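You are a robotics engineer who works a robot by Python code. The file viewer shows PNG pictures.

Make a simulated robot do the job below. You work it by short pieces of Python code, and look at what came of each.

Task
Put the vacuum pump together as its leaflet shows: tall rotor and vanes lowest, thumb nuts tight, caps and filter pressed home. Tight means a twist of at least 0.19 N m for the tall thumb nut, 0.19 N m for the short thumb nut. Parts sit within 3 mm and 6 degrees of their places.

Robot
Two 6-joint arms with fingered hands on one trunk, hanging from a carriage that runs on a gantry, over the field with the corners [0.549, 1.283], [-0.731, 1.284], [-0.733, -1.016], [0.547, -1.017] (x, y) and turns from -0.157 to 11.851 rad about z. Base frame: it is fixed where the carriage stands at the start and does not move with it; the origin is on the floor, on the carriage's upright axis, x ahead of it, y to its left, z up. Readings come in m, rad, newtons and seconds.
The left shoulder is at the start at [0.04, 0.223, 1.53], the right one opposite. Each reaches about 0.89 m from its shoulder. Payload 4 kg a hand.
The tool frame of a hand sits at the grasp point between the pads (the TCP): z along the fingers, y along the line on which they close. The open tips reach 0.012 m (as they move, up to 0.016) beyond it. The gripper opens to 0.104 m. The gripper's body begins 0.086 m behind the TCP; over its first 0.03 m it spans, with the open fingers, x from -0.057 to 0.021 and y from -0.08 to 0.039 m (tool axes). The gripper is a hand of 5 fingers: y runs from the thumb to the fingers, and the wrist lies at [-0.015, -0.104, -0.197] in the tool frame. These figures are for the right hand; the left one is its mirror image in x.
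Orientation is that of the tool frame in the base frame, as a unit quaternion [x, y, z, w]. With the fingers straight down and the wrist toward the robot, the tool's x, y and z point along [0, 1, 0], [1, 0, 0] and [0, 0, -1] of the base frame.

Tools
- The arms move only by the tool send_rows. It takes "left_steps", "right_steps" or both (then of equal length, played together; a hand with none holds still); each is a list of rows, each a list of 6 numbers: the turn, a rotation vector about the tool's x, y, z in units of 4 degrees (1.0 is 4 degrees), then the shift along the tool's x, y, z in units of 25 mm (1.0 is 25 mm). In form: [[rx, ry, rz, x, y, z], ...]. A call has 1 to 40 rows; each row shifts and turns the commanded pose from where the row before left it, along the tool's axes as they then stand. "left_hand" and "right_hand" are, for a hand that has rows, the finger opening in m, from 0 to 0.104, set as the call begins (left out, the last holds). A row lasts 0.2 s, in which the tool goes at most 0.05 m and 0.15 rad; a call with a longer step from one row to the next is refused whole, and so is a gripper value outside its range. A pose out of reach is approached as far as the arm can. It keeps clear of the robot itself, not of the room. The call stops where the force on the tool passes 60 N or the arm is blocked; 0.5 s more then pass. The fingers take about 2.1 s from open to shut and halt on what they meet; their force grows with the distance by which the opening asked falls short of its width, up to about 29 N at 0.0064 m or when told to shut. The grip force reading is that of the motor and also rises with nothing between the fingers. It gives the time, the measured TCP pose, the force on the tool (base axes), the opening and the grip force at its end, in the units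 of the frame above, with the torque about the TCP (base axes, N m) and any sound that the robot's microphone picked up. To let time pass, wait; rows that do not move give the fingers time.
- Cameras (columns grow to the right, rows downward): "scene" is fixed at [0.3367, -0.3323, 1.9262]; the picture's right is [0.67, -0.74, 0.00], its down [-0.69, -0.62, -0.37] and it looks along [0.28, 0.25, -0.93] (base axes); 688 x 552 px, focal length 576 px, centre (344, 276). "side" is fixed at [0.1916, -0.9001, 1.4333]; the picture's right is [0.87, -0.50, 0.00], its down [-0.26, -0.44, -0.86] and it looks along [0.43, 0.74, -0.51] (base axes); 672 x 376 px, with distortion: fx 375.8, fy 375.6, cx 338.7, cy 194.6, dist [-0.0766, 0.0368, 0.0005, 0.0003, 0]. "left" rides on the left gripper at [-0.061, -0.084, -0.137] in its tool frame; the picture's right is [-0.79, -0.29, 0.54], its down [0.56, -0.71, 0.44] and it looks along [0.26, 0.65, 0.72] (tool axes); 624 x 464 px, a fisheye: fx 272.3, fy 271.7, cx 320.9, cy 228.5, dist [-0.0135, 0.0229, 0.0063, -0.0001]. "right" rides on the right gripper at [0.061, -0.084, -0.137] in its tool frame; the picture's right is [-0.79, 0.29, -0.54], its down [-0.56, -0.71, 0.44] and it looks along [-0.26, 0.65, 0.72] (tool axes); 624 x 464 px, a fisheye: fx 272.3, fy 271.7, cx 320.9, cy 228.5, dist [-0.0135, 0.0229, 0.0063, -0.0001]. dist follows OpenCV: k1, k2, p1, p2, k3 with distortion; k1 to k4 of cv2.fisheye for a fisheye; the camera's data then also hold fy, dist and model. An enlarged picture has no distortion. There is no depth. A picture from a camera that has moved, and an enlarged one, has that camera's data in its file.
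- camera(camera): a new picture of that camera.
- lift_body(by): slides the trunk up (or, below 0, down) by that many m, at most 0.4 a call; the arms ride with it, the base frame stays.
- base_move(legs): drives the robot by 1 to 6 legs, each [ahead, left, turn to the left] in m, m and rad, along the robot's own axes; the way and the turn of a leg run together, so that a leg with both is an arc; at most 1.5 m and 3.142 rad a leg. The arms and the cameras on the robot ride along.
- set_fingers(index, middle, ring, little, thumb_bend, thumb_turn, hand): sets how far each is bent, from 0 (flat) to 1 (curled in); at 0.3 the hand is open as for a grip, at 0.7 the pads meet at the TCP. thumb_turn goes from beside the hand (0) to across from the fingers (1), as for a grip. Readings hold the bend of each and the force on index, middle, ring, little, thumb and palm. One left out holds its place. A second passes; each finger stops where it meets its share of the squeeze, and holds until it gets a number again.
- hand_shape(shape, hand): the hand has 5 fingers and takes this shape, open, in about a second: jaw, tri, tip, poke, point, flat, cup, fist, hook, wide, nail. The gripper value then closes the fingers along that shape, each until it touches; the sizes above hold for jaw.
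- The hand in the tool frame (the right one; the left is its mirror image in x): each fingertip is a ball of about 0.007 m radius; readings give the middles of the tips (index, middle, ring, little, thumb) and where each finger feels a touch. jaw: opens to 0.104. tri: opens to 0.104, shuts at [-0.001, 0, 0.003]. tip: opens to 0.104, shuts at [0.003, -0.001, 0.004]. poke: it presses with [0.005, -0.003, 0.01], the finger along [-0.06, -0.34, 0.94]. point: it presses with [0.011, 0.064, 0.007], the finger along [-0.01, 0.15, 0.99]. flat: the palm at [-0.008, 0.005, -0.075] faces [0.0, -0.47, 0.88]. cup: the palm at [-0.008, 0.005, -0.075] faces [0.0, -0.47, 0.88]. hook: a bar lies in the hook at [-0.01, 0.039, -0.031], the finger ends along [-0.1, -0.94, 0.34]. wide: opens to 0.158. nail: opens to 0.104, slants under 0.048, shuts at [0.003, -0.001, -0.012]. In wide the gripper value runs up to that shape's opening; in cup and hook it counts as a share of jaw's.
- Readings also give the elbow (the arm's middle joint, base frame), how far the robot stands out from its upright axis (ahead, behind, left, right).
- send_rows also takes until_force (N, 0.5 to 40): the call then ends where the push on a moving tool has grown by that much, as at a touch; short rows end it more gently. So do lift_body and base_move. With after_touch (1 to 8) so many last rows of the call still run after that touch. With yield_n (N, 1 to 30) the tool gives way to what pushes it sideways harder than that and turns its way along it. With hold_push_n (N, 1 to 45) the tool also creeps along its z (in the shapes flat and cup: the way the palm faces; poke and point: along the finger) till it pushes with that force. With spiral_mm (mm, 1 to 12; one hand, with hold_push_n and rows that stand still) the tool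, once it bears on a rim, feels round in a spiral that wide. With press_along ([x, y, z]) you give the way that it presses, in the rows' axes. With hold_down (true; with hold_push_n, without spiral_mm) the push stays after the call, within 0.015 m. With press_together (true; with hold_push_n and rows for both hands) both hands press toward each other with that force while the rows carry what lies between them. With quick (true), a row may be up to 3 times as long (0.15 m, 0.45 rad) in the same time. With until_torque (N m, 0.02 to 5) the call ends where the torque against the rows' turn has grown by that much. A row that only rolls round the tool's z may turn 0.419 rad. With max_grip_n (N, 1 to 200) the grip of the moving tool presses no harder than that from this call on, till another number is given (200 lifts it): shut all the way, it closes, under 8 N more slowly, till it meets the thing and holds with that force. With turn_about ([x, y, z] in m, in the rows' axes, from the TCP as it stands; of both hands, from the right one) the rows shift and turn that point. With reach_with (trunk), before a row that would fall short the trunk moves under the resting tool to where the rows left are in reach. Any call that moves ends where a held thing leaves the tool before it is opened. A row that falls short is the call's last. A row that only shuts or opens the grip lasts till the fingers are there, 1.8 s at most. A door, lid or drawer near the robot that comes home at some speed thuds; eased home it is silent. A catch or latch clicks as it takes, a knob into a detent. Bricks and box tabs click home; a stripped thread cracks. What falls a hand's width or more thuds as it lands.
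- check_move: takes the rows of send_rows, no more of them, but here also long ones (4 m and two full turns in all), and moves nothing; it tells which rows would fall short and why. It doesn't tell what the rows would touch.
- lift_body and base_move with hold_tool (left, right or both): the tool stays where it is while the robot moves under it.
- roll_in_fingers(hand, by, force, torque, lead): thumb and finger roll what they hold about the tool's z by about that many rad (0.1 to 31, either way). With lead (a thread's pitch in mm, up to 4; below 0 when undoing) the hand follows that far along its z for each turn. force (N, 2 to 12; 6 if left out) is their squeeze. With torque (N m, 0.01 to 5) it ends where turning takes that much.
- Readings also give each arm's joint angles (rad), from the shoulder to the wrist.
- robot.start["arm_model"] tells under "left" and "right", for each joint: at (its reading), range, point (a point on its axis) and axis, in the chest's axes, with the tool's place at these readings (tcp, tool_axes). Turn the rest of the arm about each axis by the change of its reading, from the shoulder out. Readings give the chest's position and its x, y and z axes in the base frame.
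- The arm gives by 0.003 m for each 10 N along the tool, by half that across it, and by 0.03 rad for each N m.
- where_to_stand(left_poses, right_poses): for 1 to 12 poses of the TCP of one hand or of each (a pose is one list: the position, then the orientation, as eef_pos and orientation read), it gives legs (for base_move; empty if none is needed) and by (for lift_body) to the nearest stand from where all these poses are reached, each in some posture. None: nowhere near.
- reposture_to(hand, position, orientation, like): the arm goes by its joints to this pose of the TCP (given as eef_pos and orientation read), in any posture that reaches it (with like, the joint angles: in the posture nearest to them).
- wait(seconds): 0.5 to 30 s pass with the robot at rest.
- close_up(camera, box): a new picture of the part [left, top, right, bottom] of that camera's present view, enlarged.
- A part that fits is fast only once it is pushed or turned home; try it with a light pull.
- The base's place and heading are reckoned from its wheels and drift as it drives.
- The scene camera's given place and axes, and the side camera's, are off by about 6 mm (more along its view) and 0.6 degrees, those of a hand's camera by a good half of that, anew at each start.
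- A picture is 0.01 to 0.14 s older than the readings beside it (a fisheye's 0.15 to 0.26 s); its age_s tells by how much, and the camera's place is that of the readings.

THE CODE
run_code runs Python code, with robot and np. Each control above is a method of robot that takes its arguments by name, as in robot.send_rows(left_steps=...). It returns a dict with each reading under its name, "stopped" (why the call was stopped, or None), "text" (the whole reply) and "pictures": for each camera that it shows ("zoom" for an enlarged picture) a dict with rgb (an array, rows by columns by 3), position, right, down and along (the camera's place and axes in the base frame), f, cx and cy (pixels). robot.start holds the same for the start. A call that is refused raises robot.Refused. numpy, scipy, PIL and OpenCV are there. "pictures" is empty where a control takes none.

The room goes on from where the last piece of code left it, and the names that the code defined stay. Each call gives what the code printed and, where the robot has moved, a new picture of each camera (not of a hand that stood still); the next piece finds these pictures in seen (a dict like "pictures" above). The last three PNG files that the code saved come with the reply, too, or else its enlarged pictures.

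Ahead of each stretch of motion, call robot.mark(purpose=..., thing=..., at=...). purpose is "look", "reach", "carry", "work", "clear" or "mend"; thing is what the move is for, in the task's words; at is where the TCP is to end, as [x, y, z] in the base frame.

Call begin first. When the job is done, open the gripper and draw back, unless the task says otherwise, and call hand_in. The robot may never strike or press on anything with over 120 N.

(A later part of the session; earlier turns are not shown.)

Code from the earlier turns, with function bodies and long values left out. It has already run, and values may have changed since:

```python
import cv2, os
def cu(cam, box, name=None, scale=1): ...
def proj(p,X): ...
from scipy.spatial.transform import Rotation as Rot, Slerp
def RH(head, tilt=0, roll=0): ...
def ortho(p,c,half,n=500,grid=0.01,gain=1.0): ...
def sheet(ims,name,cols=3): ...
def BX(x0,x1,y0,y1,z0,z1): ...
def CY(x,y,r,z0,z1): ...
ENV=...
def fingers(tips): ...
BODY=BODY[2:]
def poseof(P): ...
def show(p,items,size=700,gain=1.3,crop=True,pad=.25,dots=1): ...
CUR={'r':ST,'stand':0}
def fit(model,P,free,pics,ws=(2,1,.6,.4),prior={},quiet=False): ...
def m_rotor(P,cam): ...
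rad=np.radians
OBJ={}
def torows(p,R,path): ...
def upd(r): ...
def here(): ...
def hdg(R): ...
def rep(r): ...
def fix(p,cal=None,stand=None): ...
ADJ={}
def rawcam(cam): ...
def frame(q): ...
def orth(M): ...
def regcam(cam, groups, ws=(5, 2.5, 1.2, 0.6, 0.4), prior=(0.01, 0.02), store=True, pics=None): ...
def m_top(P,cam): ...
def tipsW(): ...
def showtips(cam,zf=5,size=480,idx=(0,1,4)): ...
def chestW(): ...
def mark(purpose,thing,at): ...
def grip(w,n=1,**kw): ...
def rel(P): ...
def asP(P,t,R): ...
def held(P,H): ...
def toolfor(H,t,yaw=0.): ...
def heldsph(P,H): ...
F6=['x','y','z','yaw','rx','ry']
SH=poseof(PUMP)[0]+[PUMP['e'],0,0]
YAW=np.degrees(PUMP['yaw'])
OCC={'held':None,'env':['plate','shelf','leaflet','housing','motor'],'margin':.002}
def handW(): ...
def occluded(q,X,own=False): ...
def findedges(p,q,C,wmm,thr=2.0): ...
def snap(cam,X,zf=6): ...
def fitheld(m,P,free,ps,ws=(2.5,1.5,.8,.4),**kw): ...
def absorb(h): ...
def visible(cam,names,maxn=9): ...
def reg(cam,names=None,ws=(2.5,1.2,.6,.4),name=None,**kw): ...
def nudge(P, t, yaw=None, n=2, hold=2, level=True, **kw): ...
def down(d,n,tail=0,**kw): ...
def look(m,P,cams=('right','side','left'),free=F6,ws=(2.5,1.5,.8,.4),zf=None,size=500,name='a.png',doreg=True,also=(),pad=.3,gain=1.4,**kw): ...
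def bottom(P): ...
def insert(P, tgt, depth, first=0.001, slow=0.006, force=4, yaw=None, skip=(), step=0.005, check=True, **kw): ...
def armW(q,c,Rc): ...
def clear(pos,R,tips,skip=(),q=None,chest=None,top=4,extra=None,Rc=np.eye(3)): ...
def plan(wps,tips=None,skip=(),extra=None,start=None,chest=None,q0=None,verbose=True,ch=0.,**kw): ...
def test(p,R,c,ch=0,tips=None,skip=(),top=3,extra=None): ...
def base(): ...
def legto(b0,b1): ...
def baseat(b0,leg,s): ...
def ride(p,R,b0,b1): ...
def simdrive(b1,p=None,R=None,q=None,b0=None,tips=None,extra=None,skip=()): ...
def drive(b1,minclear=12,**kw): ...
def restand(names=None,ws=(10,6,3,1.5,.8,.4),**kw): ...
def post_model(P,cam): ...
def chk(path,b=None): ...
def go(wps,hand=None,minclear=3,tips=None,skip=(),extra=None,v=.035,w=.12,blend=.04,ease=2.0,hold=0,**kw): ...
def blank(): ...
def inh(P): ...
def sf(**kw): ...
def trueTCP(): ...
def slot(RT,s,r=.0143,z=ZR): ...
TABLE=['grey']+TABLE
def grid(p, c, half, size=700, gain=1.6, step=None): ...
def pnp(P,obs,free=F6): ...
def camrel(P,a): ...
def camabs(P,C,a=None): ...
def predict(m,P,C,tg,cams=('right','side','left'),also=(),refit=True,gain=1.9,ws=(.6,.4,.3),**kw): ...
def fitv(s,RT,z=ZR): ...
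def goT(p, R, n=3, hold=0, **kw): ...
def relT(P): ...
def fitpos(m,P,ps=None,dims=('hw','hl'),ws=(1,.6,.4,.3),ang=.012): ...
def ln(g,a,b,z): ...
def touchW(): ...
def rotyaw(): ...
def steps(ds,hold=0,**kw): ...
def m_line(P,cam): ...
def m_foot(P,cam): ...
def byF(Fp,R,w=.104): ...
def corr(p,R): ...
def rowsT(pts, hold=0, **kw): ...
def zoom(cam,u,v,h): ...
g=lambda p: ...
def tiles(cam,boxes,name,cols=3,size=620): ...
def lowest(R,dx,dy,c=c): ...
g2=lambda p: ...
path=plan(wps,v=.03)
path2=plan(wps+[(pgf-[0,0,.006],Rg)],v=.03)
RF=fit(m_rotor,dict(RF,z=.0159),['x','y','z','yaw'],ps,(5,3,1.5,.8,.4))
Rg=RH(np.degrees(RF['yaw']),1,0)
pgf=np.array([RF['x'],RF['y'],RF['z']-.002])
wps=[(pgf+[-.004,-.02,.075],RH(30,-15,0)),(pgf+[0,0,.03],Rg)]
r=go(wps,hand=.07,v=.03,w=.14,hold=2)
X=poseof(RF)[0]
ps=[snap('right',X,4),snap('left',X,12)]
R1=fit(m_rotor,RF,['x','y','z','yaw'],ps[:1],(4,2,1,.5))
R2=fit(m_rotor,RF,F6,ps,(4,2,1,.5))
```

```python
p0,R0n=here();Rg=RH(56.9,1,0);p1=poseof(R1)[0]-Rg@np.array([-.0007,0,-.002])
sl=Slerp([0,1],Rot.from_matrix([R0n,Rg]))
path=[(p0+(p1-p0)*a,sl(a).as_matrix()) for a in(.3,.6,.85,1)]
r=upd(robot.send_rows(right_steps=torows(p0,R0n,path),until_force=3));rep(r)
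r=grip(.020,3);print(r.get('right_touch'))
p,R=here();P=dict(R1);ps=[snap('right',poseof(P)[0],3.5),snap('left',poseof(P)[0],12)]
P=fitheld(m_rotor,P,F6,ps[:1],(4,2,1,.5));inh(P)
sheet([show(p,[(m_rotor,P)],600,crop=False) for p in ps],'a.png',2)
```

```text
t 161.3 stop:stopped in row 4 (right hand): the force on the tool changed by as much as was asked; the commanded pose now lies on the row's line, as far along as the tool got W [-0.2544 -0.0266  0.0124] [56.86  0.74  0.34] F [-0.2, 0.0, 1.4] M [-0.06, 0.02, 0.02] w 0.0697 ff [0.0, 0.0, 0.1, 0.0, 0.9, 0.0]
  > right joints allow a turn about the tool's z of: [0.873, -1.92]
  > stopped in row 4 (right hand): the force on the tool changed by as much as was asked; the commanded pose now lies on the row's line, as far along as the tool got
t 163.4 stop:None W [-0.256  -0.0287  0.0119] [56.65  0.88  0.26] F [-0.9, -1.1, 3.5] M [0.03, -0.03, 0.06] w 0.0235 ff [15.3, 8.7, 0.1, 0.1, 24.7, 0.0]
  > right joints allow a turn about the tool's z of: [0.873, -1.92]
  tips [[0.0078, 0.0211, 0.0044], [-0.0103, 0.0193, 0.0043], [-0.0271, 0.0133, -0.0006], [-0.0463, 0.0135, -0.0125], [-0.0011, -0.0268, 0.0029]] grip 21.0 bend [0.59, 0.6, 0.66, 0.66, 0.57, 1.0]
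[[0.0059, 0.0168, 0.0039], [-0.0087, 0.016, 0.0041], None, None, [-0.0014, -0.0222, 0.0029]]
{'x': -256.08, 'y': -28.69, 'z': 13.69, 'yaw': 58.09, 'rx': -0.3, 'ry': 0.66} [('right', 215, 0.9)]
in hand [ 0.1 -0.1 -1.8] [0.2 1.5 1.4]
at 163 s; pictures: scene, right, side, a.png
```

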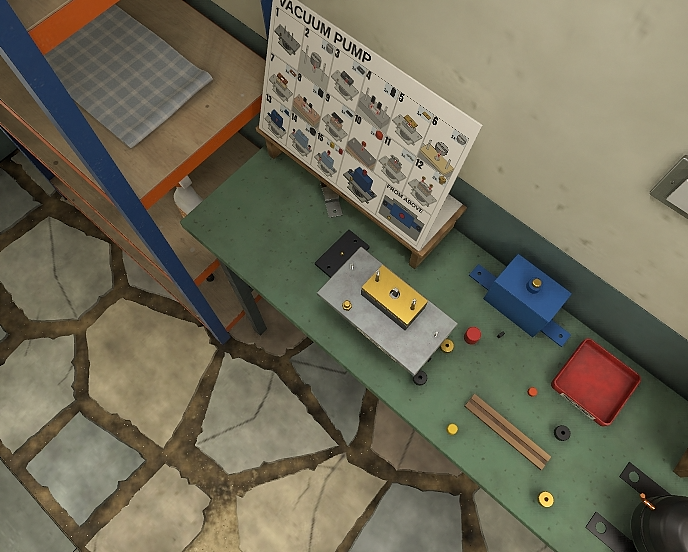

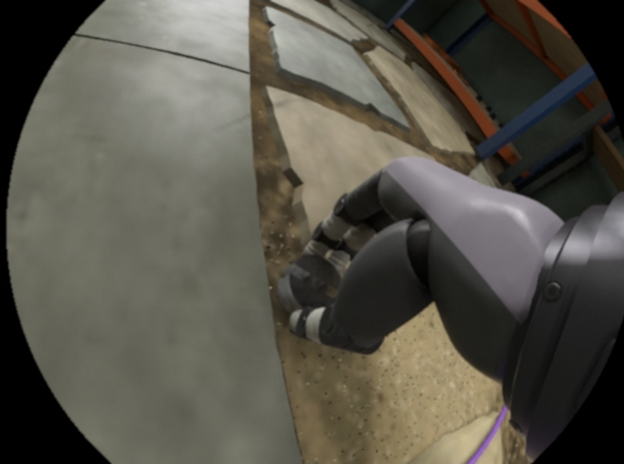

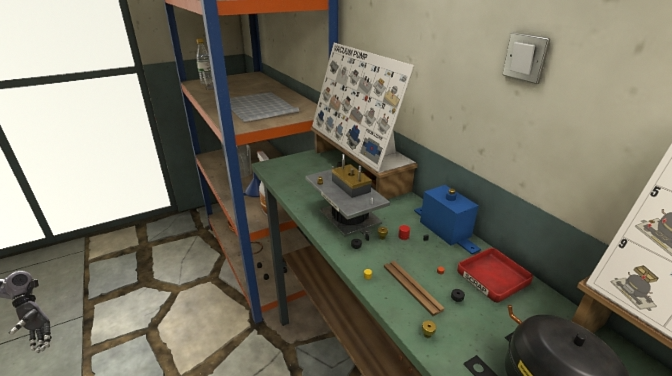

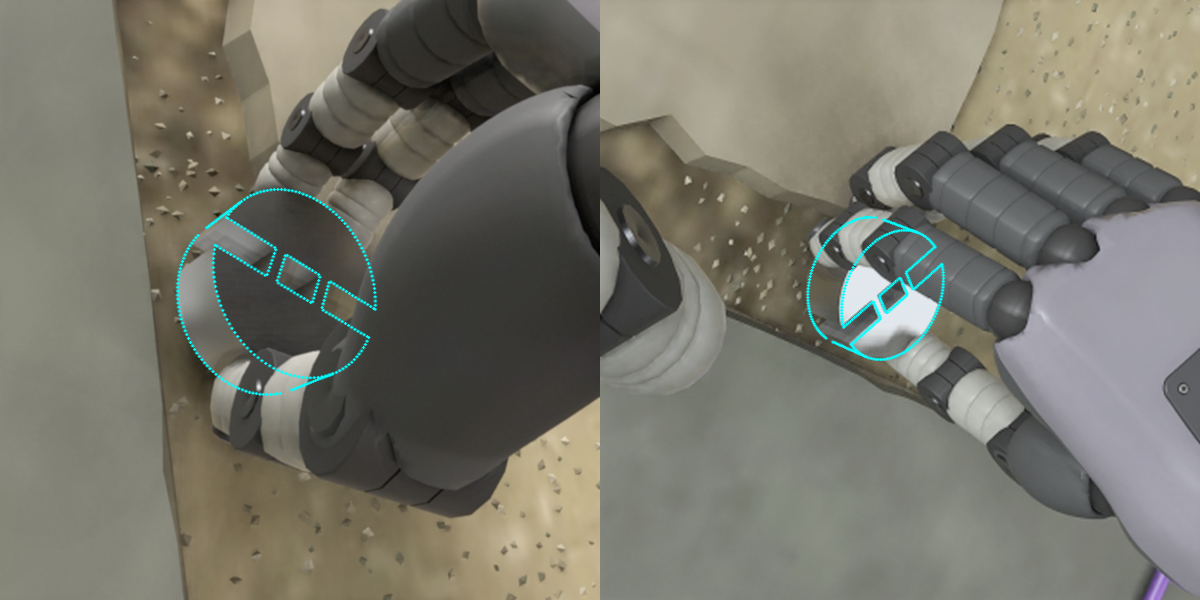

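```python
Hs=rel(P);Ss=heldsph(P,Hs);c=chestW()[0]
mark('mend','short rotor',[c[0]+.43,c[1]-.293,c[2]-.36])
p0,R0n=here();pe=c+[.43,-.293,-.355]
wps=[(p0+[0,0,.06],R0n),(p0+[.09,-.02,.22],RH(30,1,0)),(pe,RH(-1,1,0))]
path=plan(wps,extra=Ss,v=.045,w=.14,skip=('floor',));print(chk(path))
r=go(wps,extra=Ss,v=.045,w=.14,skip=('floor',))
print(r['right_fingertips'],r['right_finger_force'])
```

```text
15 rows ikerr 0.0000 margins [0.5  0.52 0.2  1.55 0.39 1.04] |j6|>0.71 qend [-0.01  0.12  2.3   0.09 -1.62  0.09] 
   [(523.9, 'table', 'palm', 0.99), (531.8, 'rack0', 'i', 0.99), (540.2, 'post', 'i', 0.99), (605.9, 'foot', 'palm', 0.99), (623.2, 'motor', 'palm', 0.99), (625.2, 'rack1', 'arm', 0.99)]
every row is in reach
15 rows ikerr 0.0000 margins [0.5  0.52 0.2  1.55 0.39 1.04] |j6|>0.71 qend [-0.01  0.12  2.3   0.09 -1.62  0.09] 
   [(523.9, 'table', 'palm', 0.99), (531.8, 'rack0', 'i', 0.99), (540.2, 'post', 'i', 0.99), (605.9, 'foot', 'palm', 0.99), (623.2, 'motor', 'palm', 0.99), (625.2, 'rack1', 'arm', 0.99)]
t 167.4 stop:None W [ 0.0274 -0.068   0.4754] [-1.02  1.13  0.01] F [0.2, -0.9, -0.7] M [0.03, -0.01, 0.01] w 0.0246 ff [13.4, 7.9, 0.0, 0.0, 20.5, 0.0]
  > right joints allow a turn about the tool's z of: [0.524, -1.745]
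  miss mm [ 0.67  1.24 -1.1 ] deg [ 0.01 -0.13 -0.02]
[[0.0069, 0.0191, 0.0042], [-0.0094, 0.0184, 0.0036], [-0.0271, 0.0133, -0.0006], [-0.0463, 0.0135, -0.0125], [-0.0011, -0.0268, 0.0029]] 21.4
at 167 s; pictures: scene, right, side
```

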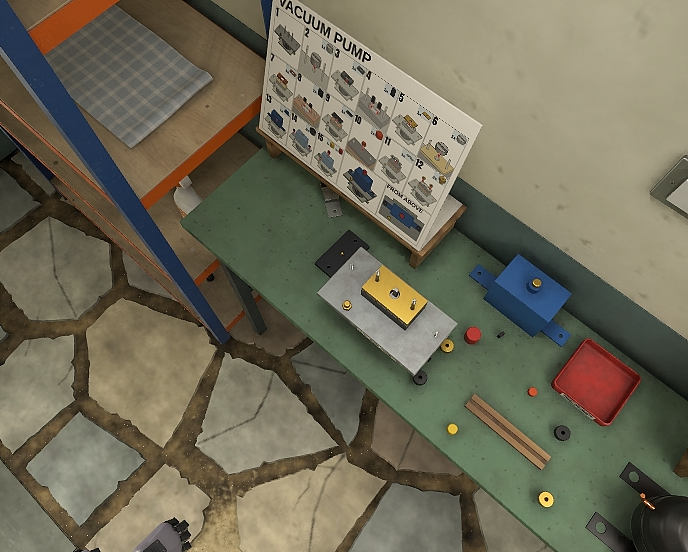

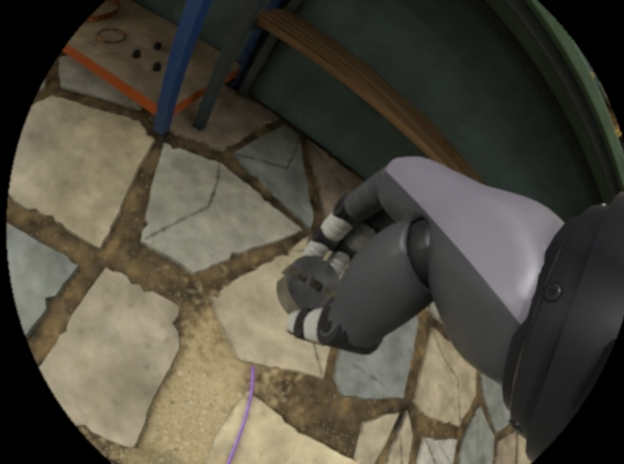

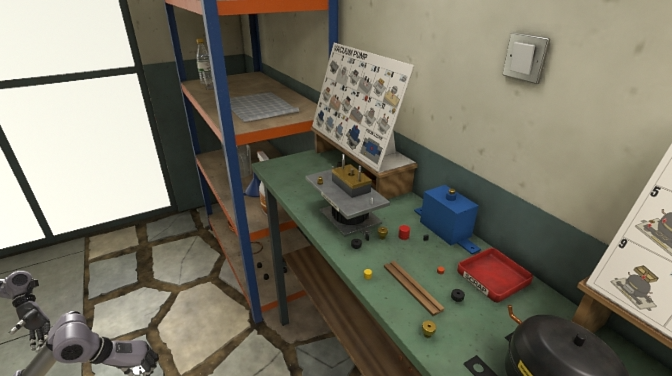

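```python
mark('carry','short rotor',[.64,-.163,1.066])
r=upd(robot.lift_body(by=.4));r=upd(robot.lift_body(by=.19));rep(r);print(chestW()[0],r['right_finger_force'])
assert r['right_finger_force']>12 and here()[0][2]>1.055
r=drive((.19,.133,0),extra=Ss)
print(r['right_finger_force'],r['right_fingertips'])
```

```text
t 175.8 stop:None W [ 0.0282 -0.0674  1.0647] [-0.86  1.13  0.01] F [0.9, 0.0, -0.5] M [0.0, 0.03, -0.02] w 0.0246 ff [13.5, 8.3, 0.0, 0.0, 20.9, 0.0]
[-0.4029  0.2239  1.4216] 22.5
drive [ 0.593 -0.09   0.004] [(44.6, 'studL', 'held', 1.0), (48.7, 'studR', 'r', 1.0), (64.8, 'shaft', 'held', 1.0), (76.4, 'stack', 'held', 1.0), (95.8, 'inlet', 'held', 0.96)]
t 179.2 stop:None W [ 0.6064 -0.1612  1.0642] [-1.02  1.13  0.01] F [0.2, 1.1, -0.9] M [-0.01, -0.03, 0.04] w 0.0246 ff [13.5, 8.3, 0.1, 0.1, 20.9, 0.1]
  base [ 0.1745  0.1315 -0.2205]
22.0 [[0.0069, 0.0191, 0.0042], [-0.0094, 0.0184, 0.0036], [-0.0271, 0.0133, -0.0006], [-0.0463, 0.0135, -0.0125], [0.001, -0.0279, 0.0027]]
at 179 s; pictures: scene, right, left, side
```

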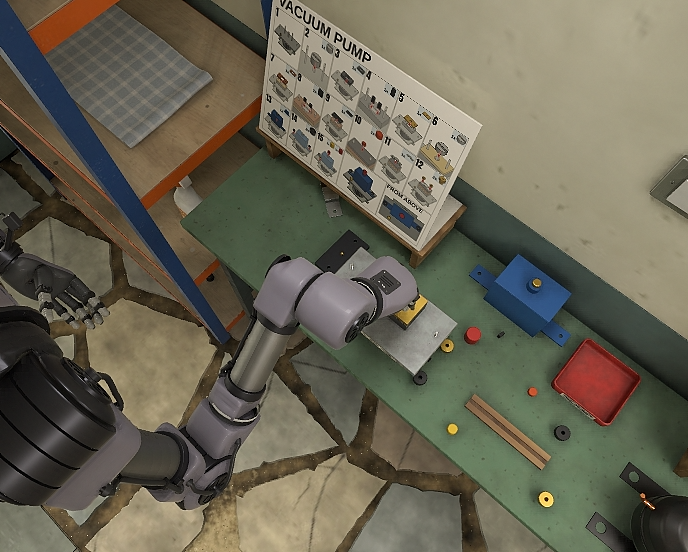

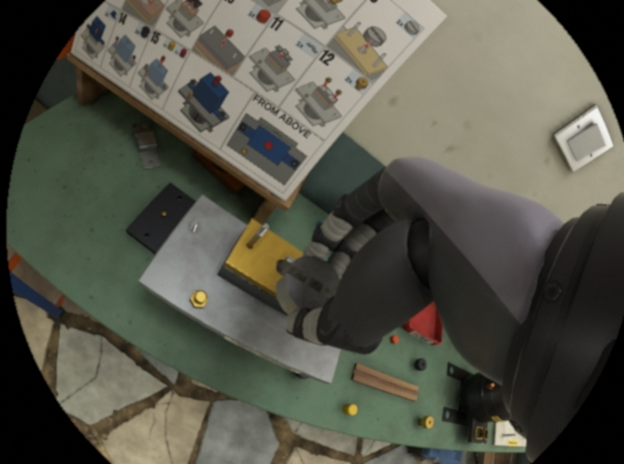

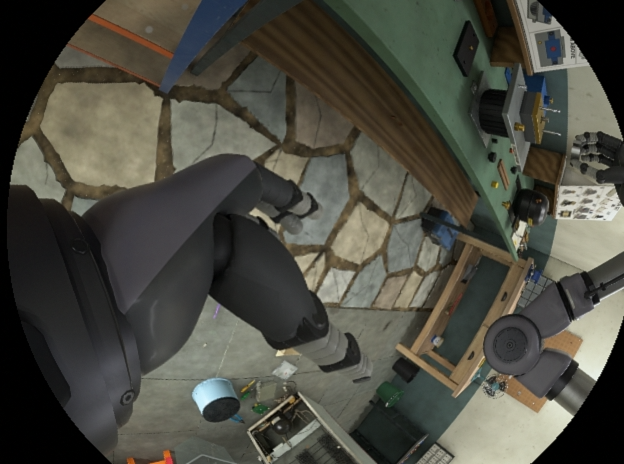

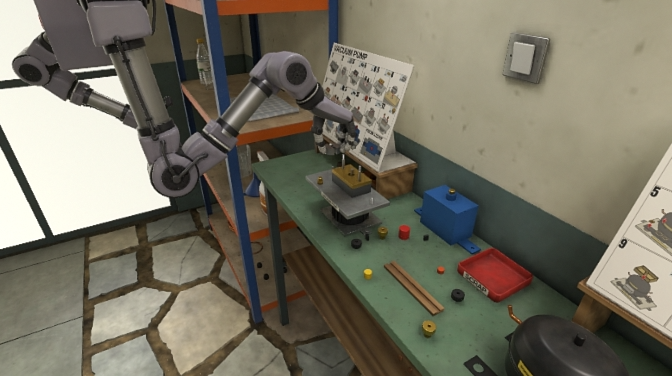

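```python
ENV.pop('floor',None)
def occheld(P,H):
    S=heldsph(P,H);p,R=here();S[:,:3]=S[:,:3]@R.T+p;S[:,3]+=.004;OCC['held']=np.vstack([S,np.r_[p+R@H[0]+[0,0,-P['h']/2],P.get('r') or P['hw']]])
occheld(P,Hs)
if 'brass' not in TABLE: TABLE.append('brass')
restand()
Pp=held(P,Hs);Ps=look(m_rotor,Pp,ws=(3,1.5,.8,.4),doreg=False,cams=('right','side'));Hs=relT(Ps);inh(Ps);Ss=heldsph(Ps,Hs)
pt,Rt=toolfor(Hs,[SH[0],SH[1],.989+.0159+.008],YAW);print(pt,hdg(Rt))
p1,R1=corr(pt,Rt)
wps=[(p1+[-.005,0,.035],R1),(p1,R1)]
path=plan(wps+[(p1-[0,0,.023],R1)],extra=Ss,skip=('shaft',),v=.03)
```

```text
['black', 'bracket', 'yellow', 'blackN2', 'brassN2', 'brass']
right reg [0.68 1.07 0.04] [-0.03 -0.09 -0.07] [(221, 0.95), (429, 0.78), (126, 0.99), (157, 0.75), (154, 0.7), (199, 0.62)]
stand [ 0.4796 -0.3478  0.0407] dz 0.3578435478905906
{'x': 603.9, 'y': -160.52, 'z': 1066.03, 'yaw': -2.79, 'rx': -2.9, 'ry': 0.0} [('right', 177, 0.95), ('side', 240, 0.85)]
in hand [ 0.2 -2.4 -1.9] [-2.9  1.  -1.7]
[ 0.6641 -0.1631  1.0114] [1.5083 1.1667 2.8819]
6 rows ikerr 0.0000 margins [1.15 0.53 0.25 2.66 0.41 2.91] |j6|>1.33 qend [ 0.05  0.14  1.96  0.18 -1.33  0.05] 
   [(-0.4, 'stack', 'held', 0.94), (10.6, 'studR', 'l', 0.75), (16.9, 'studL', 'held', 0.62), (35.4, 'plate', 'held', 0.94), (43.7, 'motor', 'held', 0.94), (58.6, 'inlet', 't', 0.94)]
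at 179 s; pictures: a.png
```

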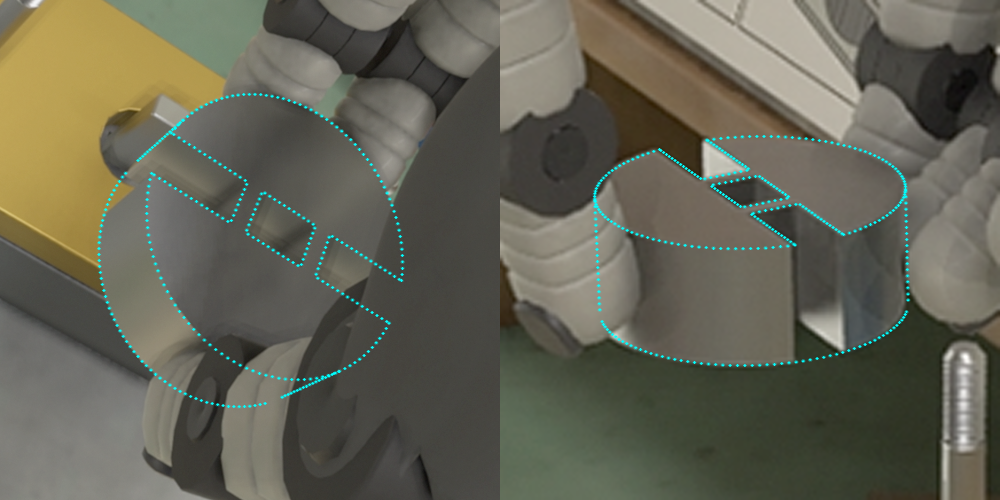

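```python
mark('carry','short rotor',[SH[0]+.002,SH[1],.989])
Cs=camrel(Ps,ADJ['right'])
r=go(wps,extra=Ss,v=.03,hold=2)
Pp=held(Ps,rel(Ps) if False else Hs);ADJ.pop('left',None)
Ps2=look(m_rotor,Pp,ws=(3,1.5,.8,.4),doreg='all');print(np.round((bottom(Ps2)-[SH[0],SH[1],.989])*1000,2));inh(Ps2)
Pq=camabs(Ps,Cs);print(np.round((bottom(Pq)-[SH[0],SH[1],.989])*1000,2))
```

```text
6 rows ikerr 0.0000 margins [1.15 0.53 0.24 2.67 0.41 2.91] |j6|>1.40 qend [ 0.07  0.15  2.01  0.19 -1.4   0.06] 
   [(11.5, 'studR', 'l', 0.93), (12.1, 'shaft', 'held', 0.93), (17.0, 'studL', 'held', 0.71), (22.6, 'stack', 'held', 0.93), (58.4, 'plate', 'held', 0.93), (66.7, 'motor', 'held', 0.93)]
t 180.9 stop:None W [ 0.6644 -0.1622  1.0114] [1.8  1.02 2.9 ] F [-0.1, -0.5, -2.1] M [0.01, 0.02, -0.01] w 0.0246 ff [13.5, 8.3, 0.1, 0.1, 20.9, 0.0]
  > right joints allow a turn about the tool's z of: [1.047, -1.745]
  miss mm [0.28 0.84 0.34] deg [-0.01  0.06  0.29]
['black', 'bracket', 'yellow', 'blackN2', 'orange', 'brass']
right reg [ 0.75 -0.54  1.05] [ 0.05  0.05 -0.03] [(201, 0.91), (427, 0.94), (126, 0.98), (71, 0.86), (109, 0.97), (183, 0.84)]
['black', 'housing', 'yellow', 'blackN1', 'blackN2', 'brassN2', 'orange', 'brass']
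left reg [ 0.01 -0.21  0.29] [-0.06  0.07 -0.1 ] [(318, 0.97), (296, 0.81), (127, 0.79), (157, 0.8), (159, 0.87), (157, 0.54), (106, 0.74), (368, 0.86)]
{'x': 662.42, 'y': -163.2, 'z': 1012.43, 'yaw': -0.17, 'rx': -0.09, 'ry': 0.38} [('right', 193, 0.95), ('side', 242, 0.89), ('left', 233, 0.82)]
[ 0.6  -0.21  7.57]
in hand [-0.8 -2.  -1.1] [-3.   1.3 -2. ]
[0.97 0.03 7.13]
at 181 s; pictures: scene, right, side, a.png
```

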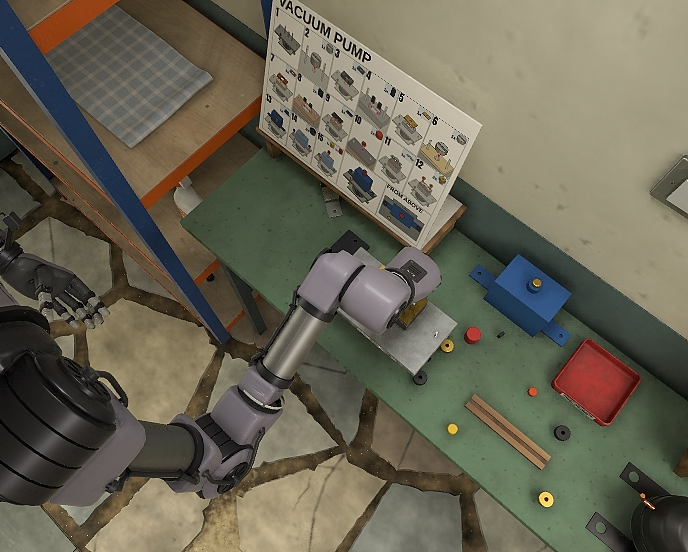

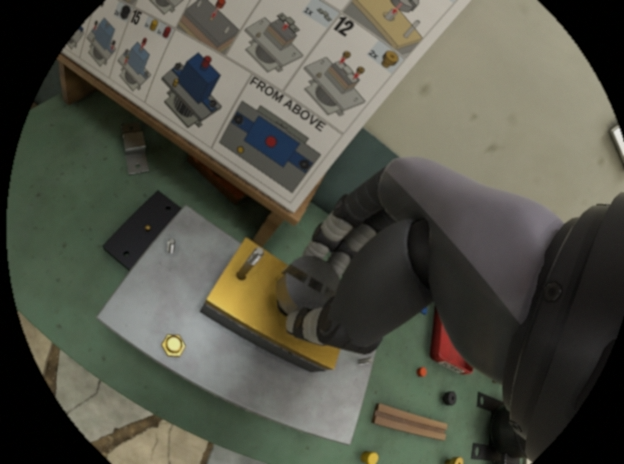

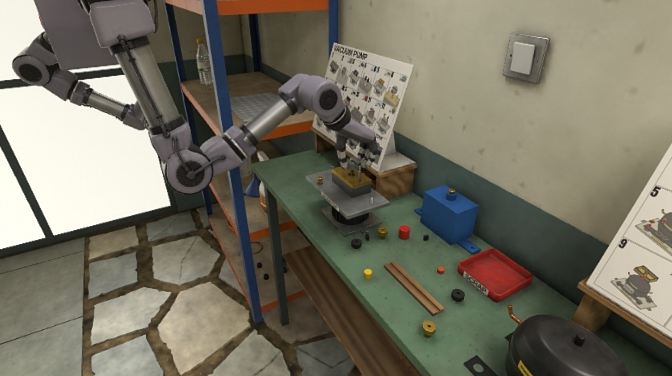

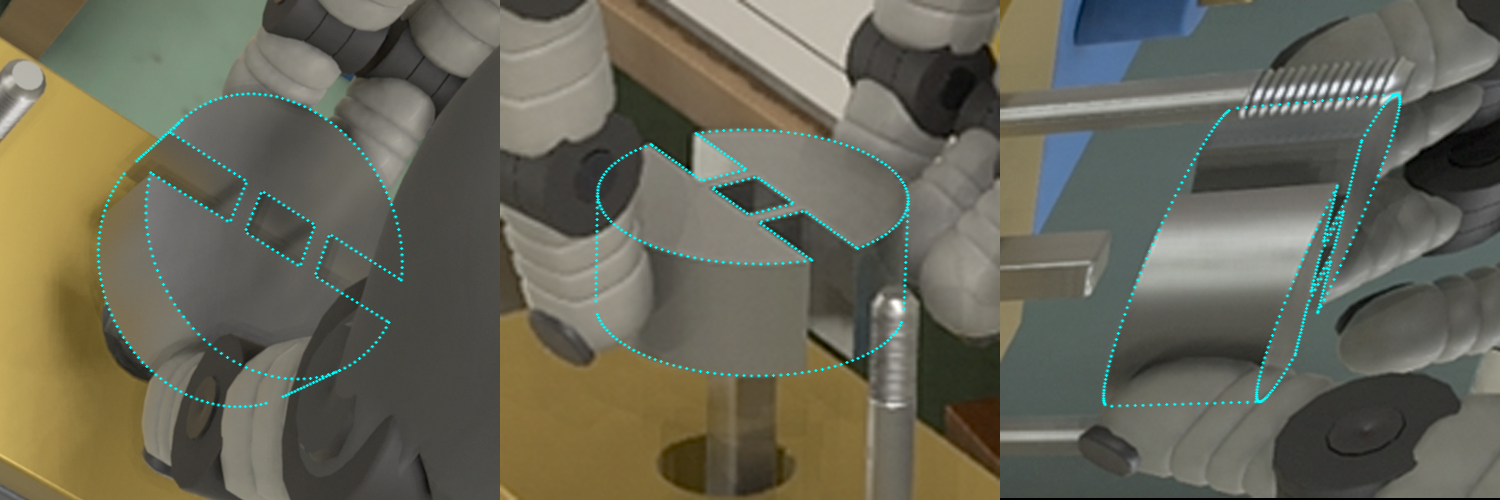

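```python
Pn=nudge(dict(Ps2,x=Ps2['x']+.00015),[SH[0],SH[1],.989+.0159+.0025],yaw=0)
Ps3=look(m_rotor,Pn,ws=(1.5,.8,.4),doreg='all');print(np.round((bottom(Ps3)-[SH[0],SH[1],.989])*1000,2));H=inh(Ps3)
```

```text
t 181.8 stop:None W [ 0.6639 -0.1622  1.005 ] [1.54 1.74 2.98] F [-0.3, -0.3, -1.0] M [-0.02, 0.01, -0.05] w 0.0246 ff [14.2, 8.1, 0.1, 0.0, 21.3, 0.1]
  > right joints allow a turn about the tool's z of: [1.047, -1.745]
['black', 'bracket', 'yellow', 'orange', 'brass']
right reg [-0.86 -0.89  0.24] [-0.01  0.01 -0.02] [(199, 0.87), (427, 0.92), (126, 0.94), (109, 0.88), (181, 0.82)]
['black', 'housing', 'yellow', 'blackN1', 'blackN2', 'brassN2', 'orange', 'brass']
left reg [-0.24 -0.24  0.39] [-0.06  0.09 -0.11] [(318, 0.97), (286, 0.8), (127, 0.83), (157, 0.75), (159, 0.84), (157, 0.62), (106, 0.78), (363, 0.81)]
{'x': 660.88, 'y': -162.84, 'z': 1006.9, 'yaw': -0.28, 'rx': -0.29, 'ry': -0.14} [('right', 206, 0.96), ('side', 250, 0.84), ('left', 240, 0.85)]
[-0.8   0.09  2.04]
in hand [-0.4 -3.  -2. ] [-3.3  1.5 -1.9]
at 182 s; pictures: scene, right, side, a.png
```

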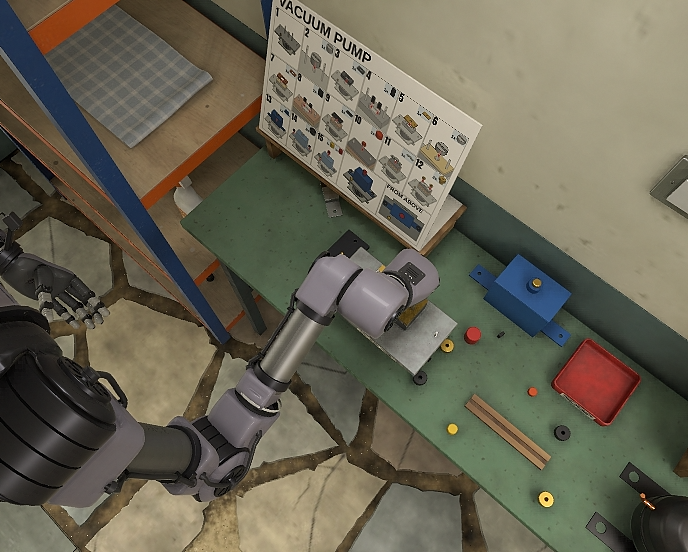

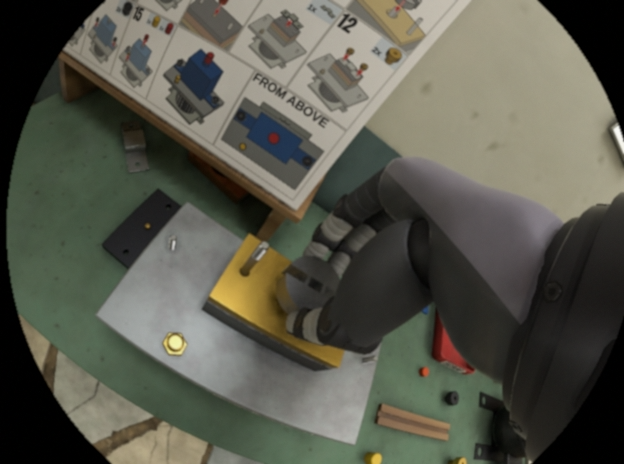

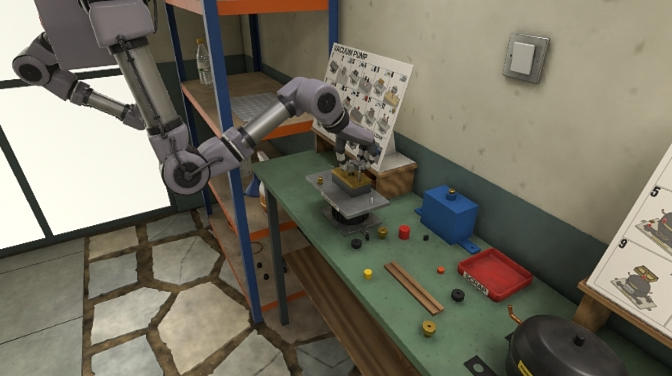

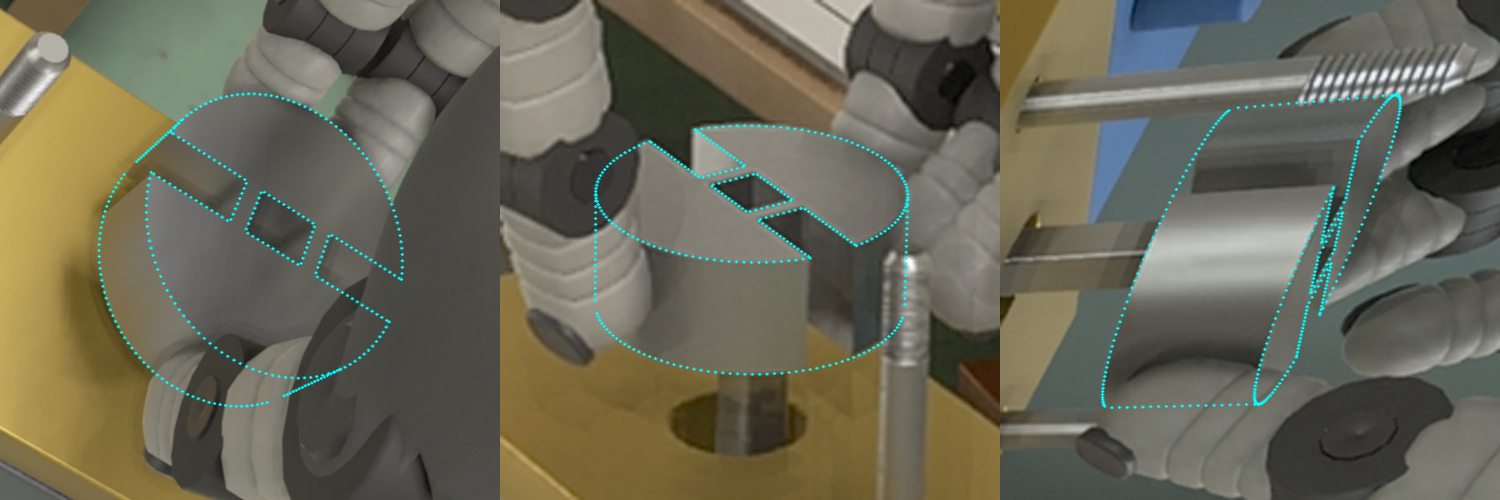

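```python
r=insert(Ps3,[SH[0]-.00015,SH[1]],.019,force=4,yaw='keep',check=False,first=.0008,slow=.005,step=.004)
Pn=held(Ps3,H)
Ps4=look(m_rotor,Pn,ws=(3,1.5,.8,.4),doreg='all');print(np.round((bottom(Ps4)-[SH[0],SH[1],.9741])*1000,2));inh(Ps4);print(r['right_touch'])
```

```text
t 184.2 stop:stopped in row 8 (right hand): the force on the tool changed by as much as was asked; the commanded pose now lies on the row's line, as far along as the tool got W [ 0.6634 -0.163   0.9888] [1.54 1.66 3.06] F [-0.6, 0.7, 0.8] M [0.0, 0.04, -0.01] w 0.0246 ff [14.6, 8.1, 0.0, 0.0, 21.7, 0.0]
  > right joints allow a turn about the tool's z of: [1.92, -1.745]
  > stopped in row 8 (right hand): the force on the tool changed by as much as was asked; the commanded pose now lies on the row's line, as far along as the tool got
  moved mm [ -0.5  -0.8 -16.2]
['pump', 'black', 'bracket', 'orange', 'brass']
right reg [-0.47 -0.28  0.6 ] [-0.03 -0.07 -0.1 ] [(150, 0.65), (194, 0.91), (427, 0.89), (109, 0.97), (156, 0.79)]
['black', 'housing', 'yellow', 'blackN1', 'blackN2', 'brassN2', 'orange', 'brass']
left reg [-0.22 -0.09  0.47] [-0.04  0.08 -0.1 ] [(318, 0.97), (271, 0.79), (127, 0.84), (157, 0.8), (159, 0.88), (157, 0.7), (107, 0.79), (249, 0.87)]
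{'x': 661.45, 'y': -163.33, 'z': 990.22, 'yaw': -0.16, 'rx': -0.08, 'ry': 0.03} [('right', 205, 0.89), ('side', 238, 0.77), ('left', 244, 0.78)]
[-0.28 -0.34  0.26]
in hand [-0.2 -1.9 -1.5] [-3.2  1.6 -1.8]
[[0.0068, 0.0166, 0.0037], [-0.0078, 0.0147, 0.0036], None, None, [0.0, -0.0224, 0.0032]]
at 184 s; pictures: scene, right, side, a.png
```

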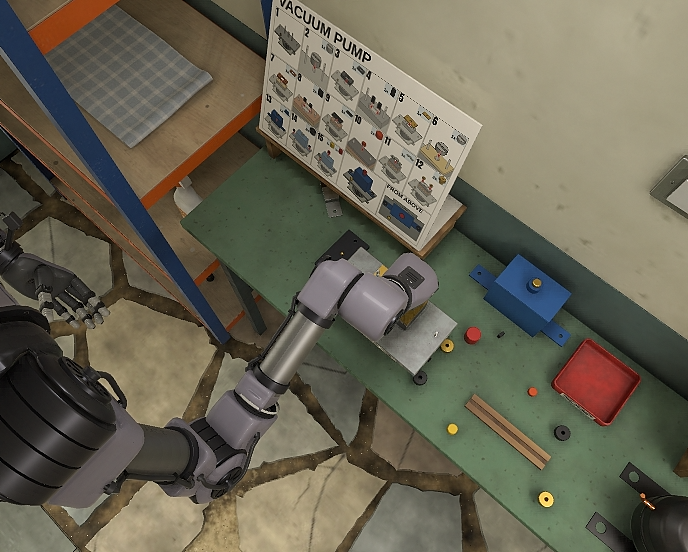

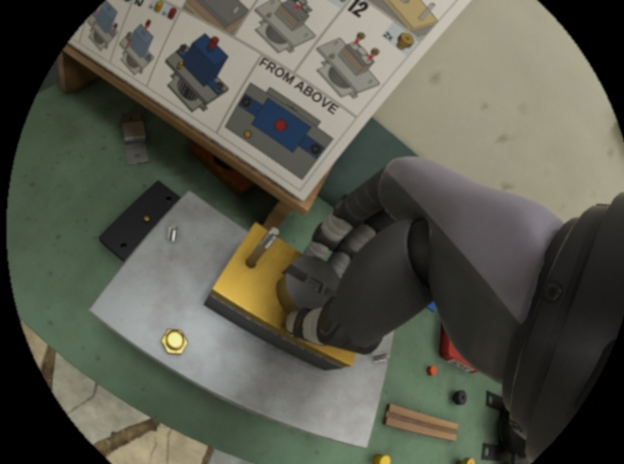

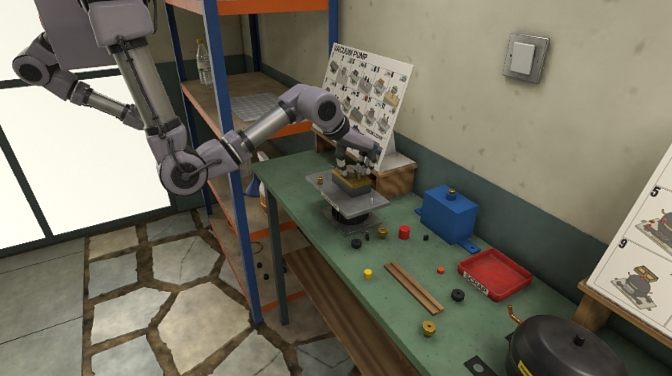

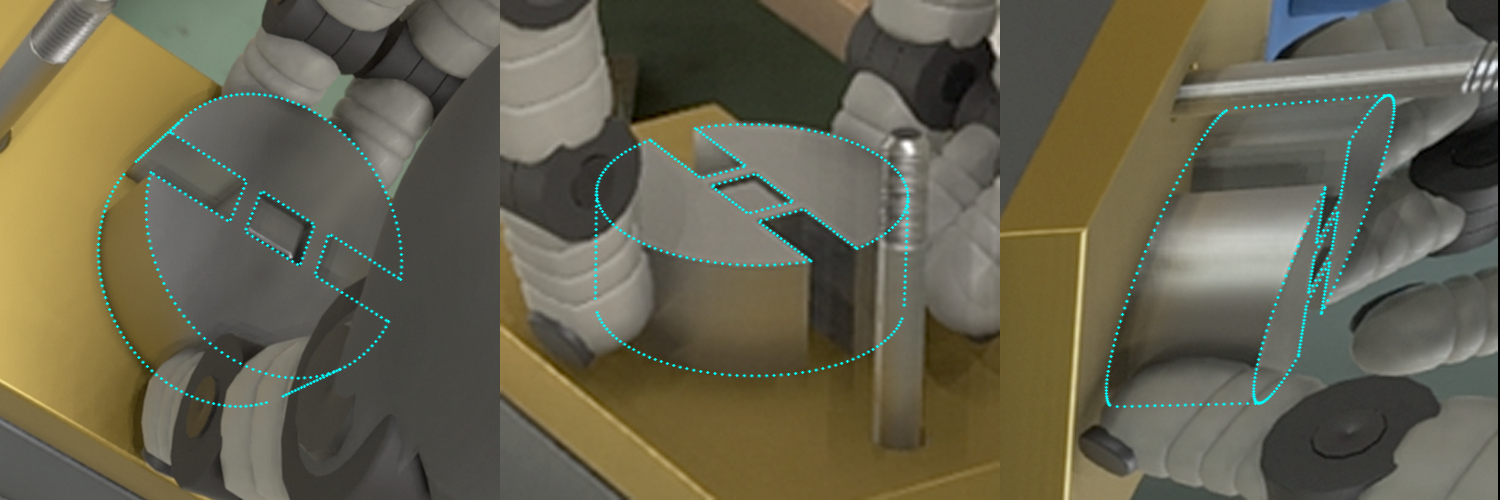

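```python
OBJ['rotS']=dict(Ps4,z=.990,rx=0,ry=0)
ENV['rotS']=CY(SH[0],SH[1],.02,.974,.990)
def tilez(cam,boxes,size=620): 
    out=[]
    for bx in boxes:
        im=cu(cam,[float(v) for v in bx])['rgb'];s=size/max(im.shape[:2]);out.append(cv2.resize(im,None,fx=s,fy=s,interpolation=cv2.INTER_AREA))
    return out
o=tilez('right',[[150,0,240,90],[230,0,320,90],[305,15,395,105],[220,70,340,190]])
p=snap('right',[.6981,-.0049,.848],5);o.append(ortho(fix(p),[.6981,-.0049,.8476],.06,n=620,gain=1.8))
o+=tilez('scene',[[255,55,400,175]])
sheet(o,'a.png',3)
for k in('shelf','legR','legL','leaflet','table'):
    gq=np.stack(np.meshgrid(np.arange(.5,.91,.002),np.arange(-.3,.4,.004),np.arange(.80,1.05,.002),indexing='ij'),-1).reshape(-1,3)
    I=gq[ENV[k](gq)<0];print(k,I.min(0),I.max(0))
print(BODY[:60].round(3))
```

```text
shelf [ 0.76  -0.148  0.926] [0.904 0.288 0.938]
legR [ 0.766 -0.14   0.838] [ 0.904 -0.124  0.928]
legL [0.764 0.26  0.844] [0.904 0.28  0.928]
leaflet [ 0.766 -0.136  0.926] [0.86  0.276 1.048]
table [ 0.526 -0.3    0.8  ] [0.908 0.3   0.836]
[[-0.015 -0.077 -0.161  0.045]
 [ 0.012 -0.062 -0.141  0.01 ]
 [ 0.012 -0.051 -0.127  0.01 ]
 [ 0.008 -0.051 -0.149  0.01 ]
 [ 0.008 -0.04  -0.135  0.01 ]
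 [-0.001 -0.043 -0.155  0.01 ]
 [-0.001 -0.033 -0.141  0.01 ]
 [-0.015 -0.04  -0.157  0.01 ]
 [-0.015 -0.03  -0.143  0.01 ]
 [-0.028 -0.043 -0.155  0.01 ]
 [-0.028 -0.032 -0.141  0.01 ]
 [-0.038 -0.051 -0.149  0.01 ]
 [-0.038 -0.04  -0.135  0.01 ]
 [-0.042 -0.062 -0.141  0.01 ]
 [-0.042 -0.051 -0.127  0.01 ]
 [-0.039 -0.072 -0.133  0.01 ]
 [-0.039 -0.062 -0.119  0.01 ]
 [-0.029 -0.08  -0.127  0.01 ]
 [-0.029 -0.07  -0.113  0.01 ]
 [-0.016 -0.084 -0.125  0.01 ]
 [-0.016 -0.073 -0.11   0.01 ]
 [-0.002 -0.081 -0.127  0.01 ]
 [-0.002 -0.07  -0.112  0.01 ]
 [ 0.008 -0.074 -0.132  0.01 ]
 [ 0.008 -0.063 -0.118  0.01 ]
 [ 0.012 -0.063 -0.14   0.01 ]
 [ 0.012 -0.052 -0.126  0.01 ]
 [ 0.    -0.04  -0.113  0.018]
 [ 0.002 -0.028 -0.106  0.017]
 [ 0.003 -0.017 -0.099  0.016]
 [ 0.005 -0.005 -0.092  0.016]
 [ 0.006  0.006 -0.085  0.015]
 [ 0.008  0.018 -0.078  0.014]
 [-0.015 -0.04  -0.113  0.018]
 [-0.014 -0.028 -0.106  0.017]
 [-0.014 -0.015 -0.099  0.016]
 [-0.013 -0.003 -0.092  0.016]
 [-0.013  0.01  -0.085  0.015]
 [-0.012  0.022 -0.078  0.014]
 [-0.025 -0.04  -0.113  0.018]
 [-0.026 -0.028 -0.106  0.017]
 [-0.026 -0.016 -0.099  0.016]
 [-0.027 -0.004 -0.093  0.016]
 [-0.027  0.008 -0.086  0.015]
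 [-0.028  0.02  -0.079  0.014]
 [-0.035 -0.04  -0.113  0.018]
 [-0.037 -0.029 -0.107  0.017]
 [-0.039 -0.018 -0.101  0.016]
 [-0.041 -0.008 -0.095  0.016]
 [-0.043  0.003 -0.089  0.015]
 [-0.045  0.014 -0.083  0.014]
 [ 0.061 -0.084 -0.137  0.014]
 [ 0.066 -0.097 -0.151  0.018]
 [ 0.06  -0.09  -0.15   0.008]
 [ 0.047 -0.082 -0.147  0.008]
 [ 0.033 -0.073 -0.143  0.008]
 [ 0.02  -0.065 -0.14   0.008]]
at 184 s; pictures: a.png
```

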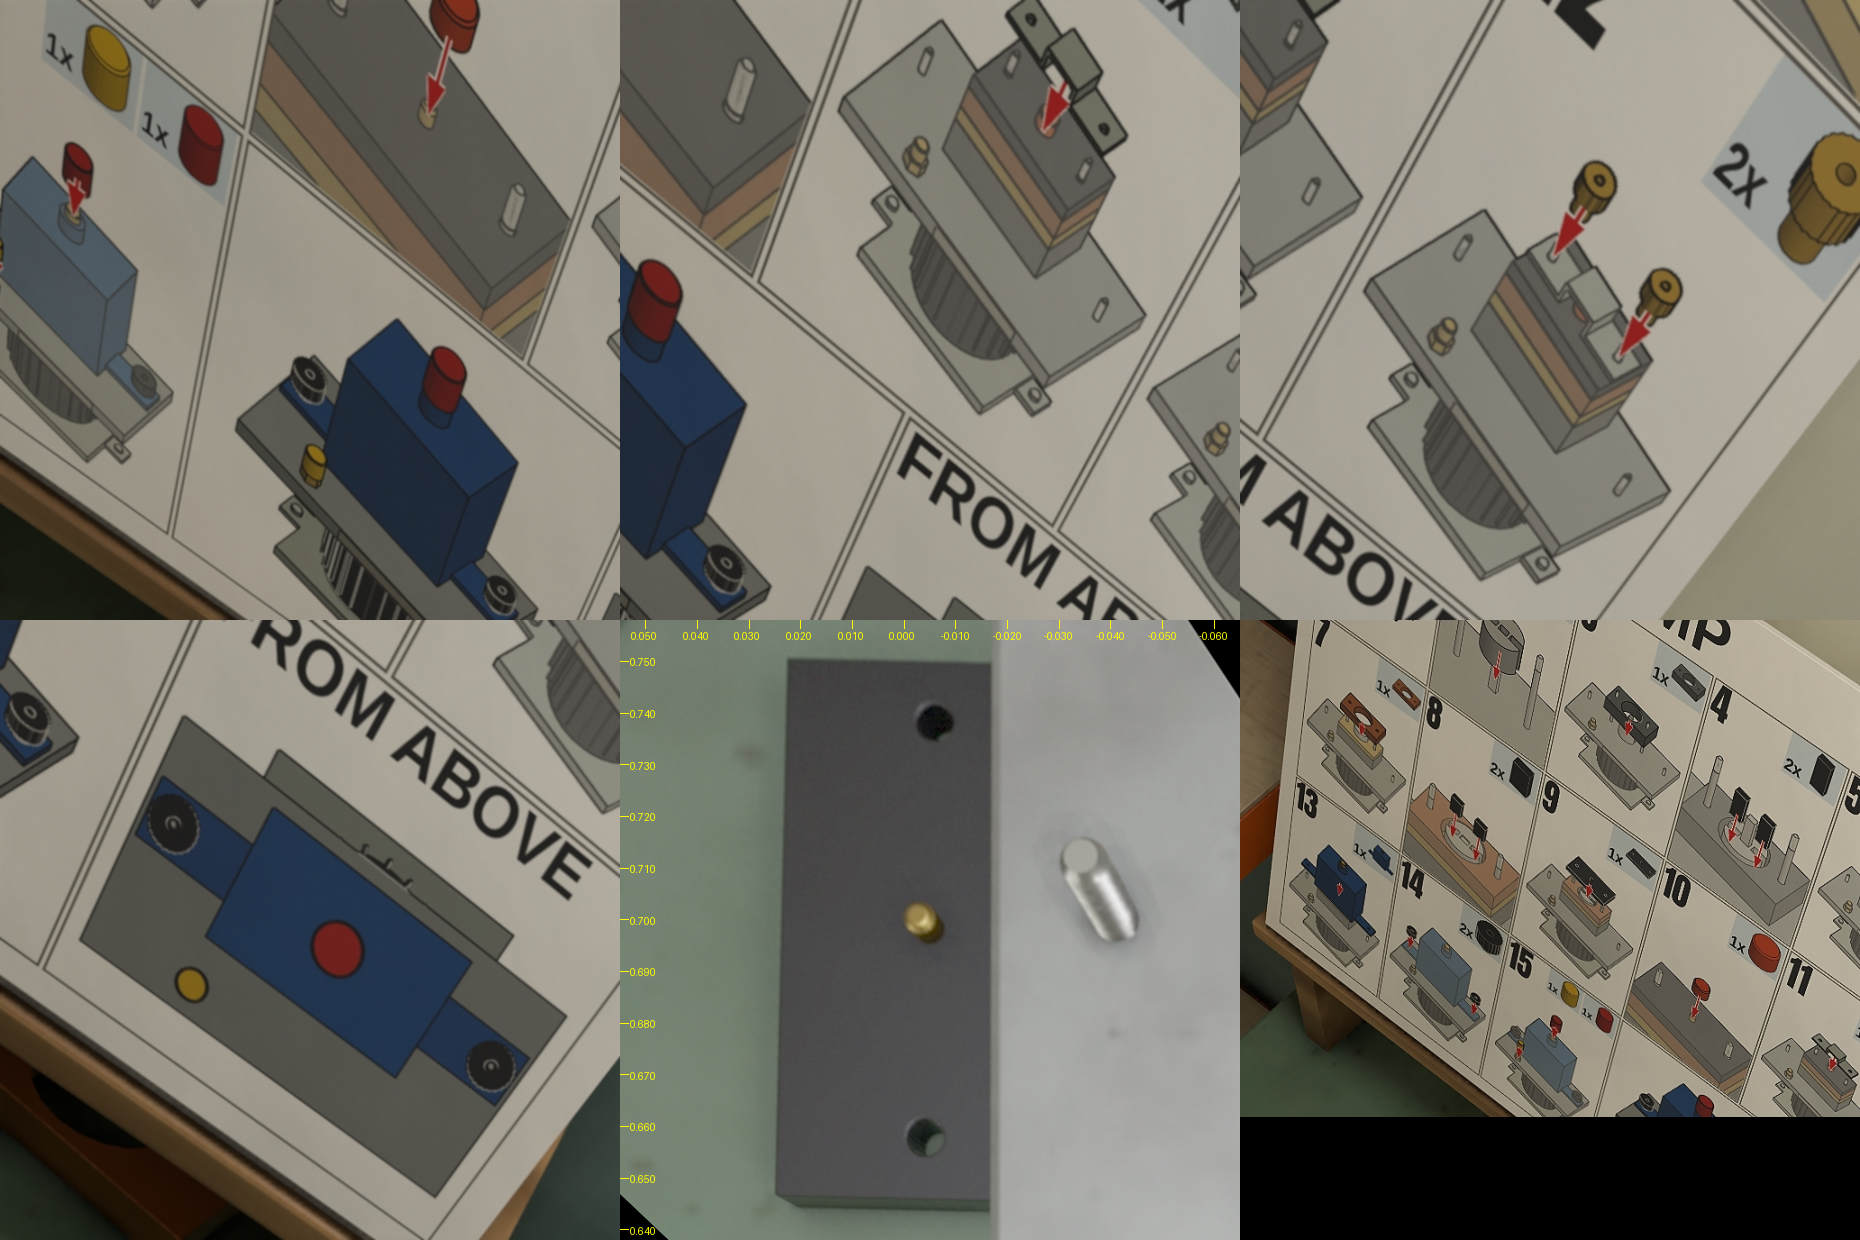

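```python
def overlay(p,size=900,gain=1.5,true=True):
    q=fix(p);pt,Rt=trueTCP() if true else here();F,lab=fingers(np.array(CUR['r']['right_fingertips']));S=np.vstack([BODY,F]);X=S[:,:3]@Rt.T+pt
    s=size/p['rgb'].shape[1];im=cv2.resize((255*(p['rgb']/255.)**(1/gain)).astype(np.uint8),None,fx=s,fy=s,interpolation=cv2.INTER_CUBIC)
    M=np.zeros(im.shape[:2],np.uint8)
    for x,rr in zip(X,S[:,3]):
        d=x-q['position'];d/=np.linalg.norm(d);e1=np.cross(d,[0,0,1]);e1/=np.linalg.norm(e1);e2=np.cross(d,e1);a=np.linspace(0,6.283,24)[:,None]
        cv2.fillConvexPoly(M,(proj(q,x+rr*(np.cos(a)*e1+np.sin(a)*e2))*s).astype(np.int32),255)
    cs,_=cv2.findContours(M,cv2.RETR_LIST,cv2.CHAIN_APPROX_NONE);cv2.drawContours(im,cs,-1,(0,255,255),1);return im
p,R=here();X=p+R@np.array([-.01,0,-.08])
sheet([overlay(snap('side',X,5)),overlay(snap('left',p+R@np.array([-.01,0,-.05]),4.5))],'a.png',2)
```

```text
at 184 s; pictures: a.png
```

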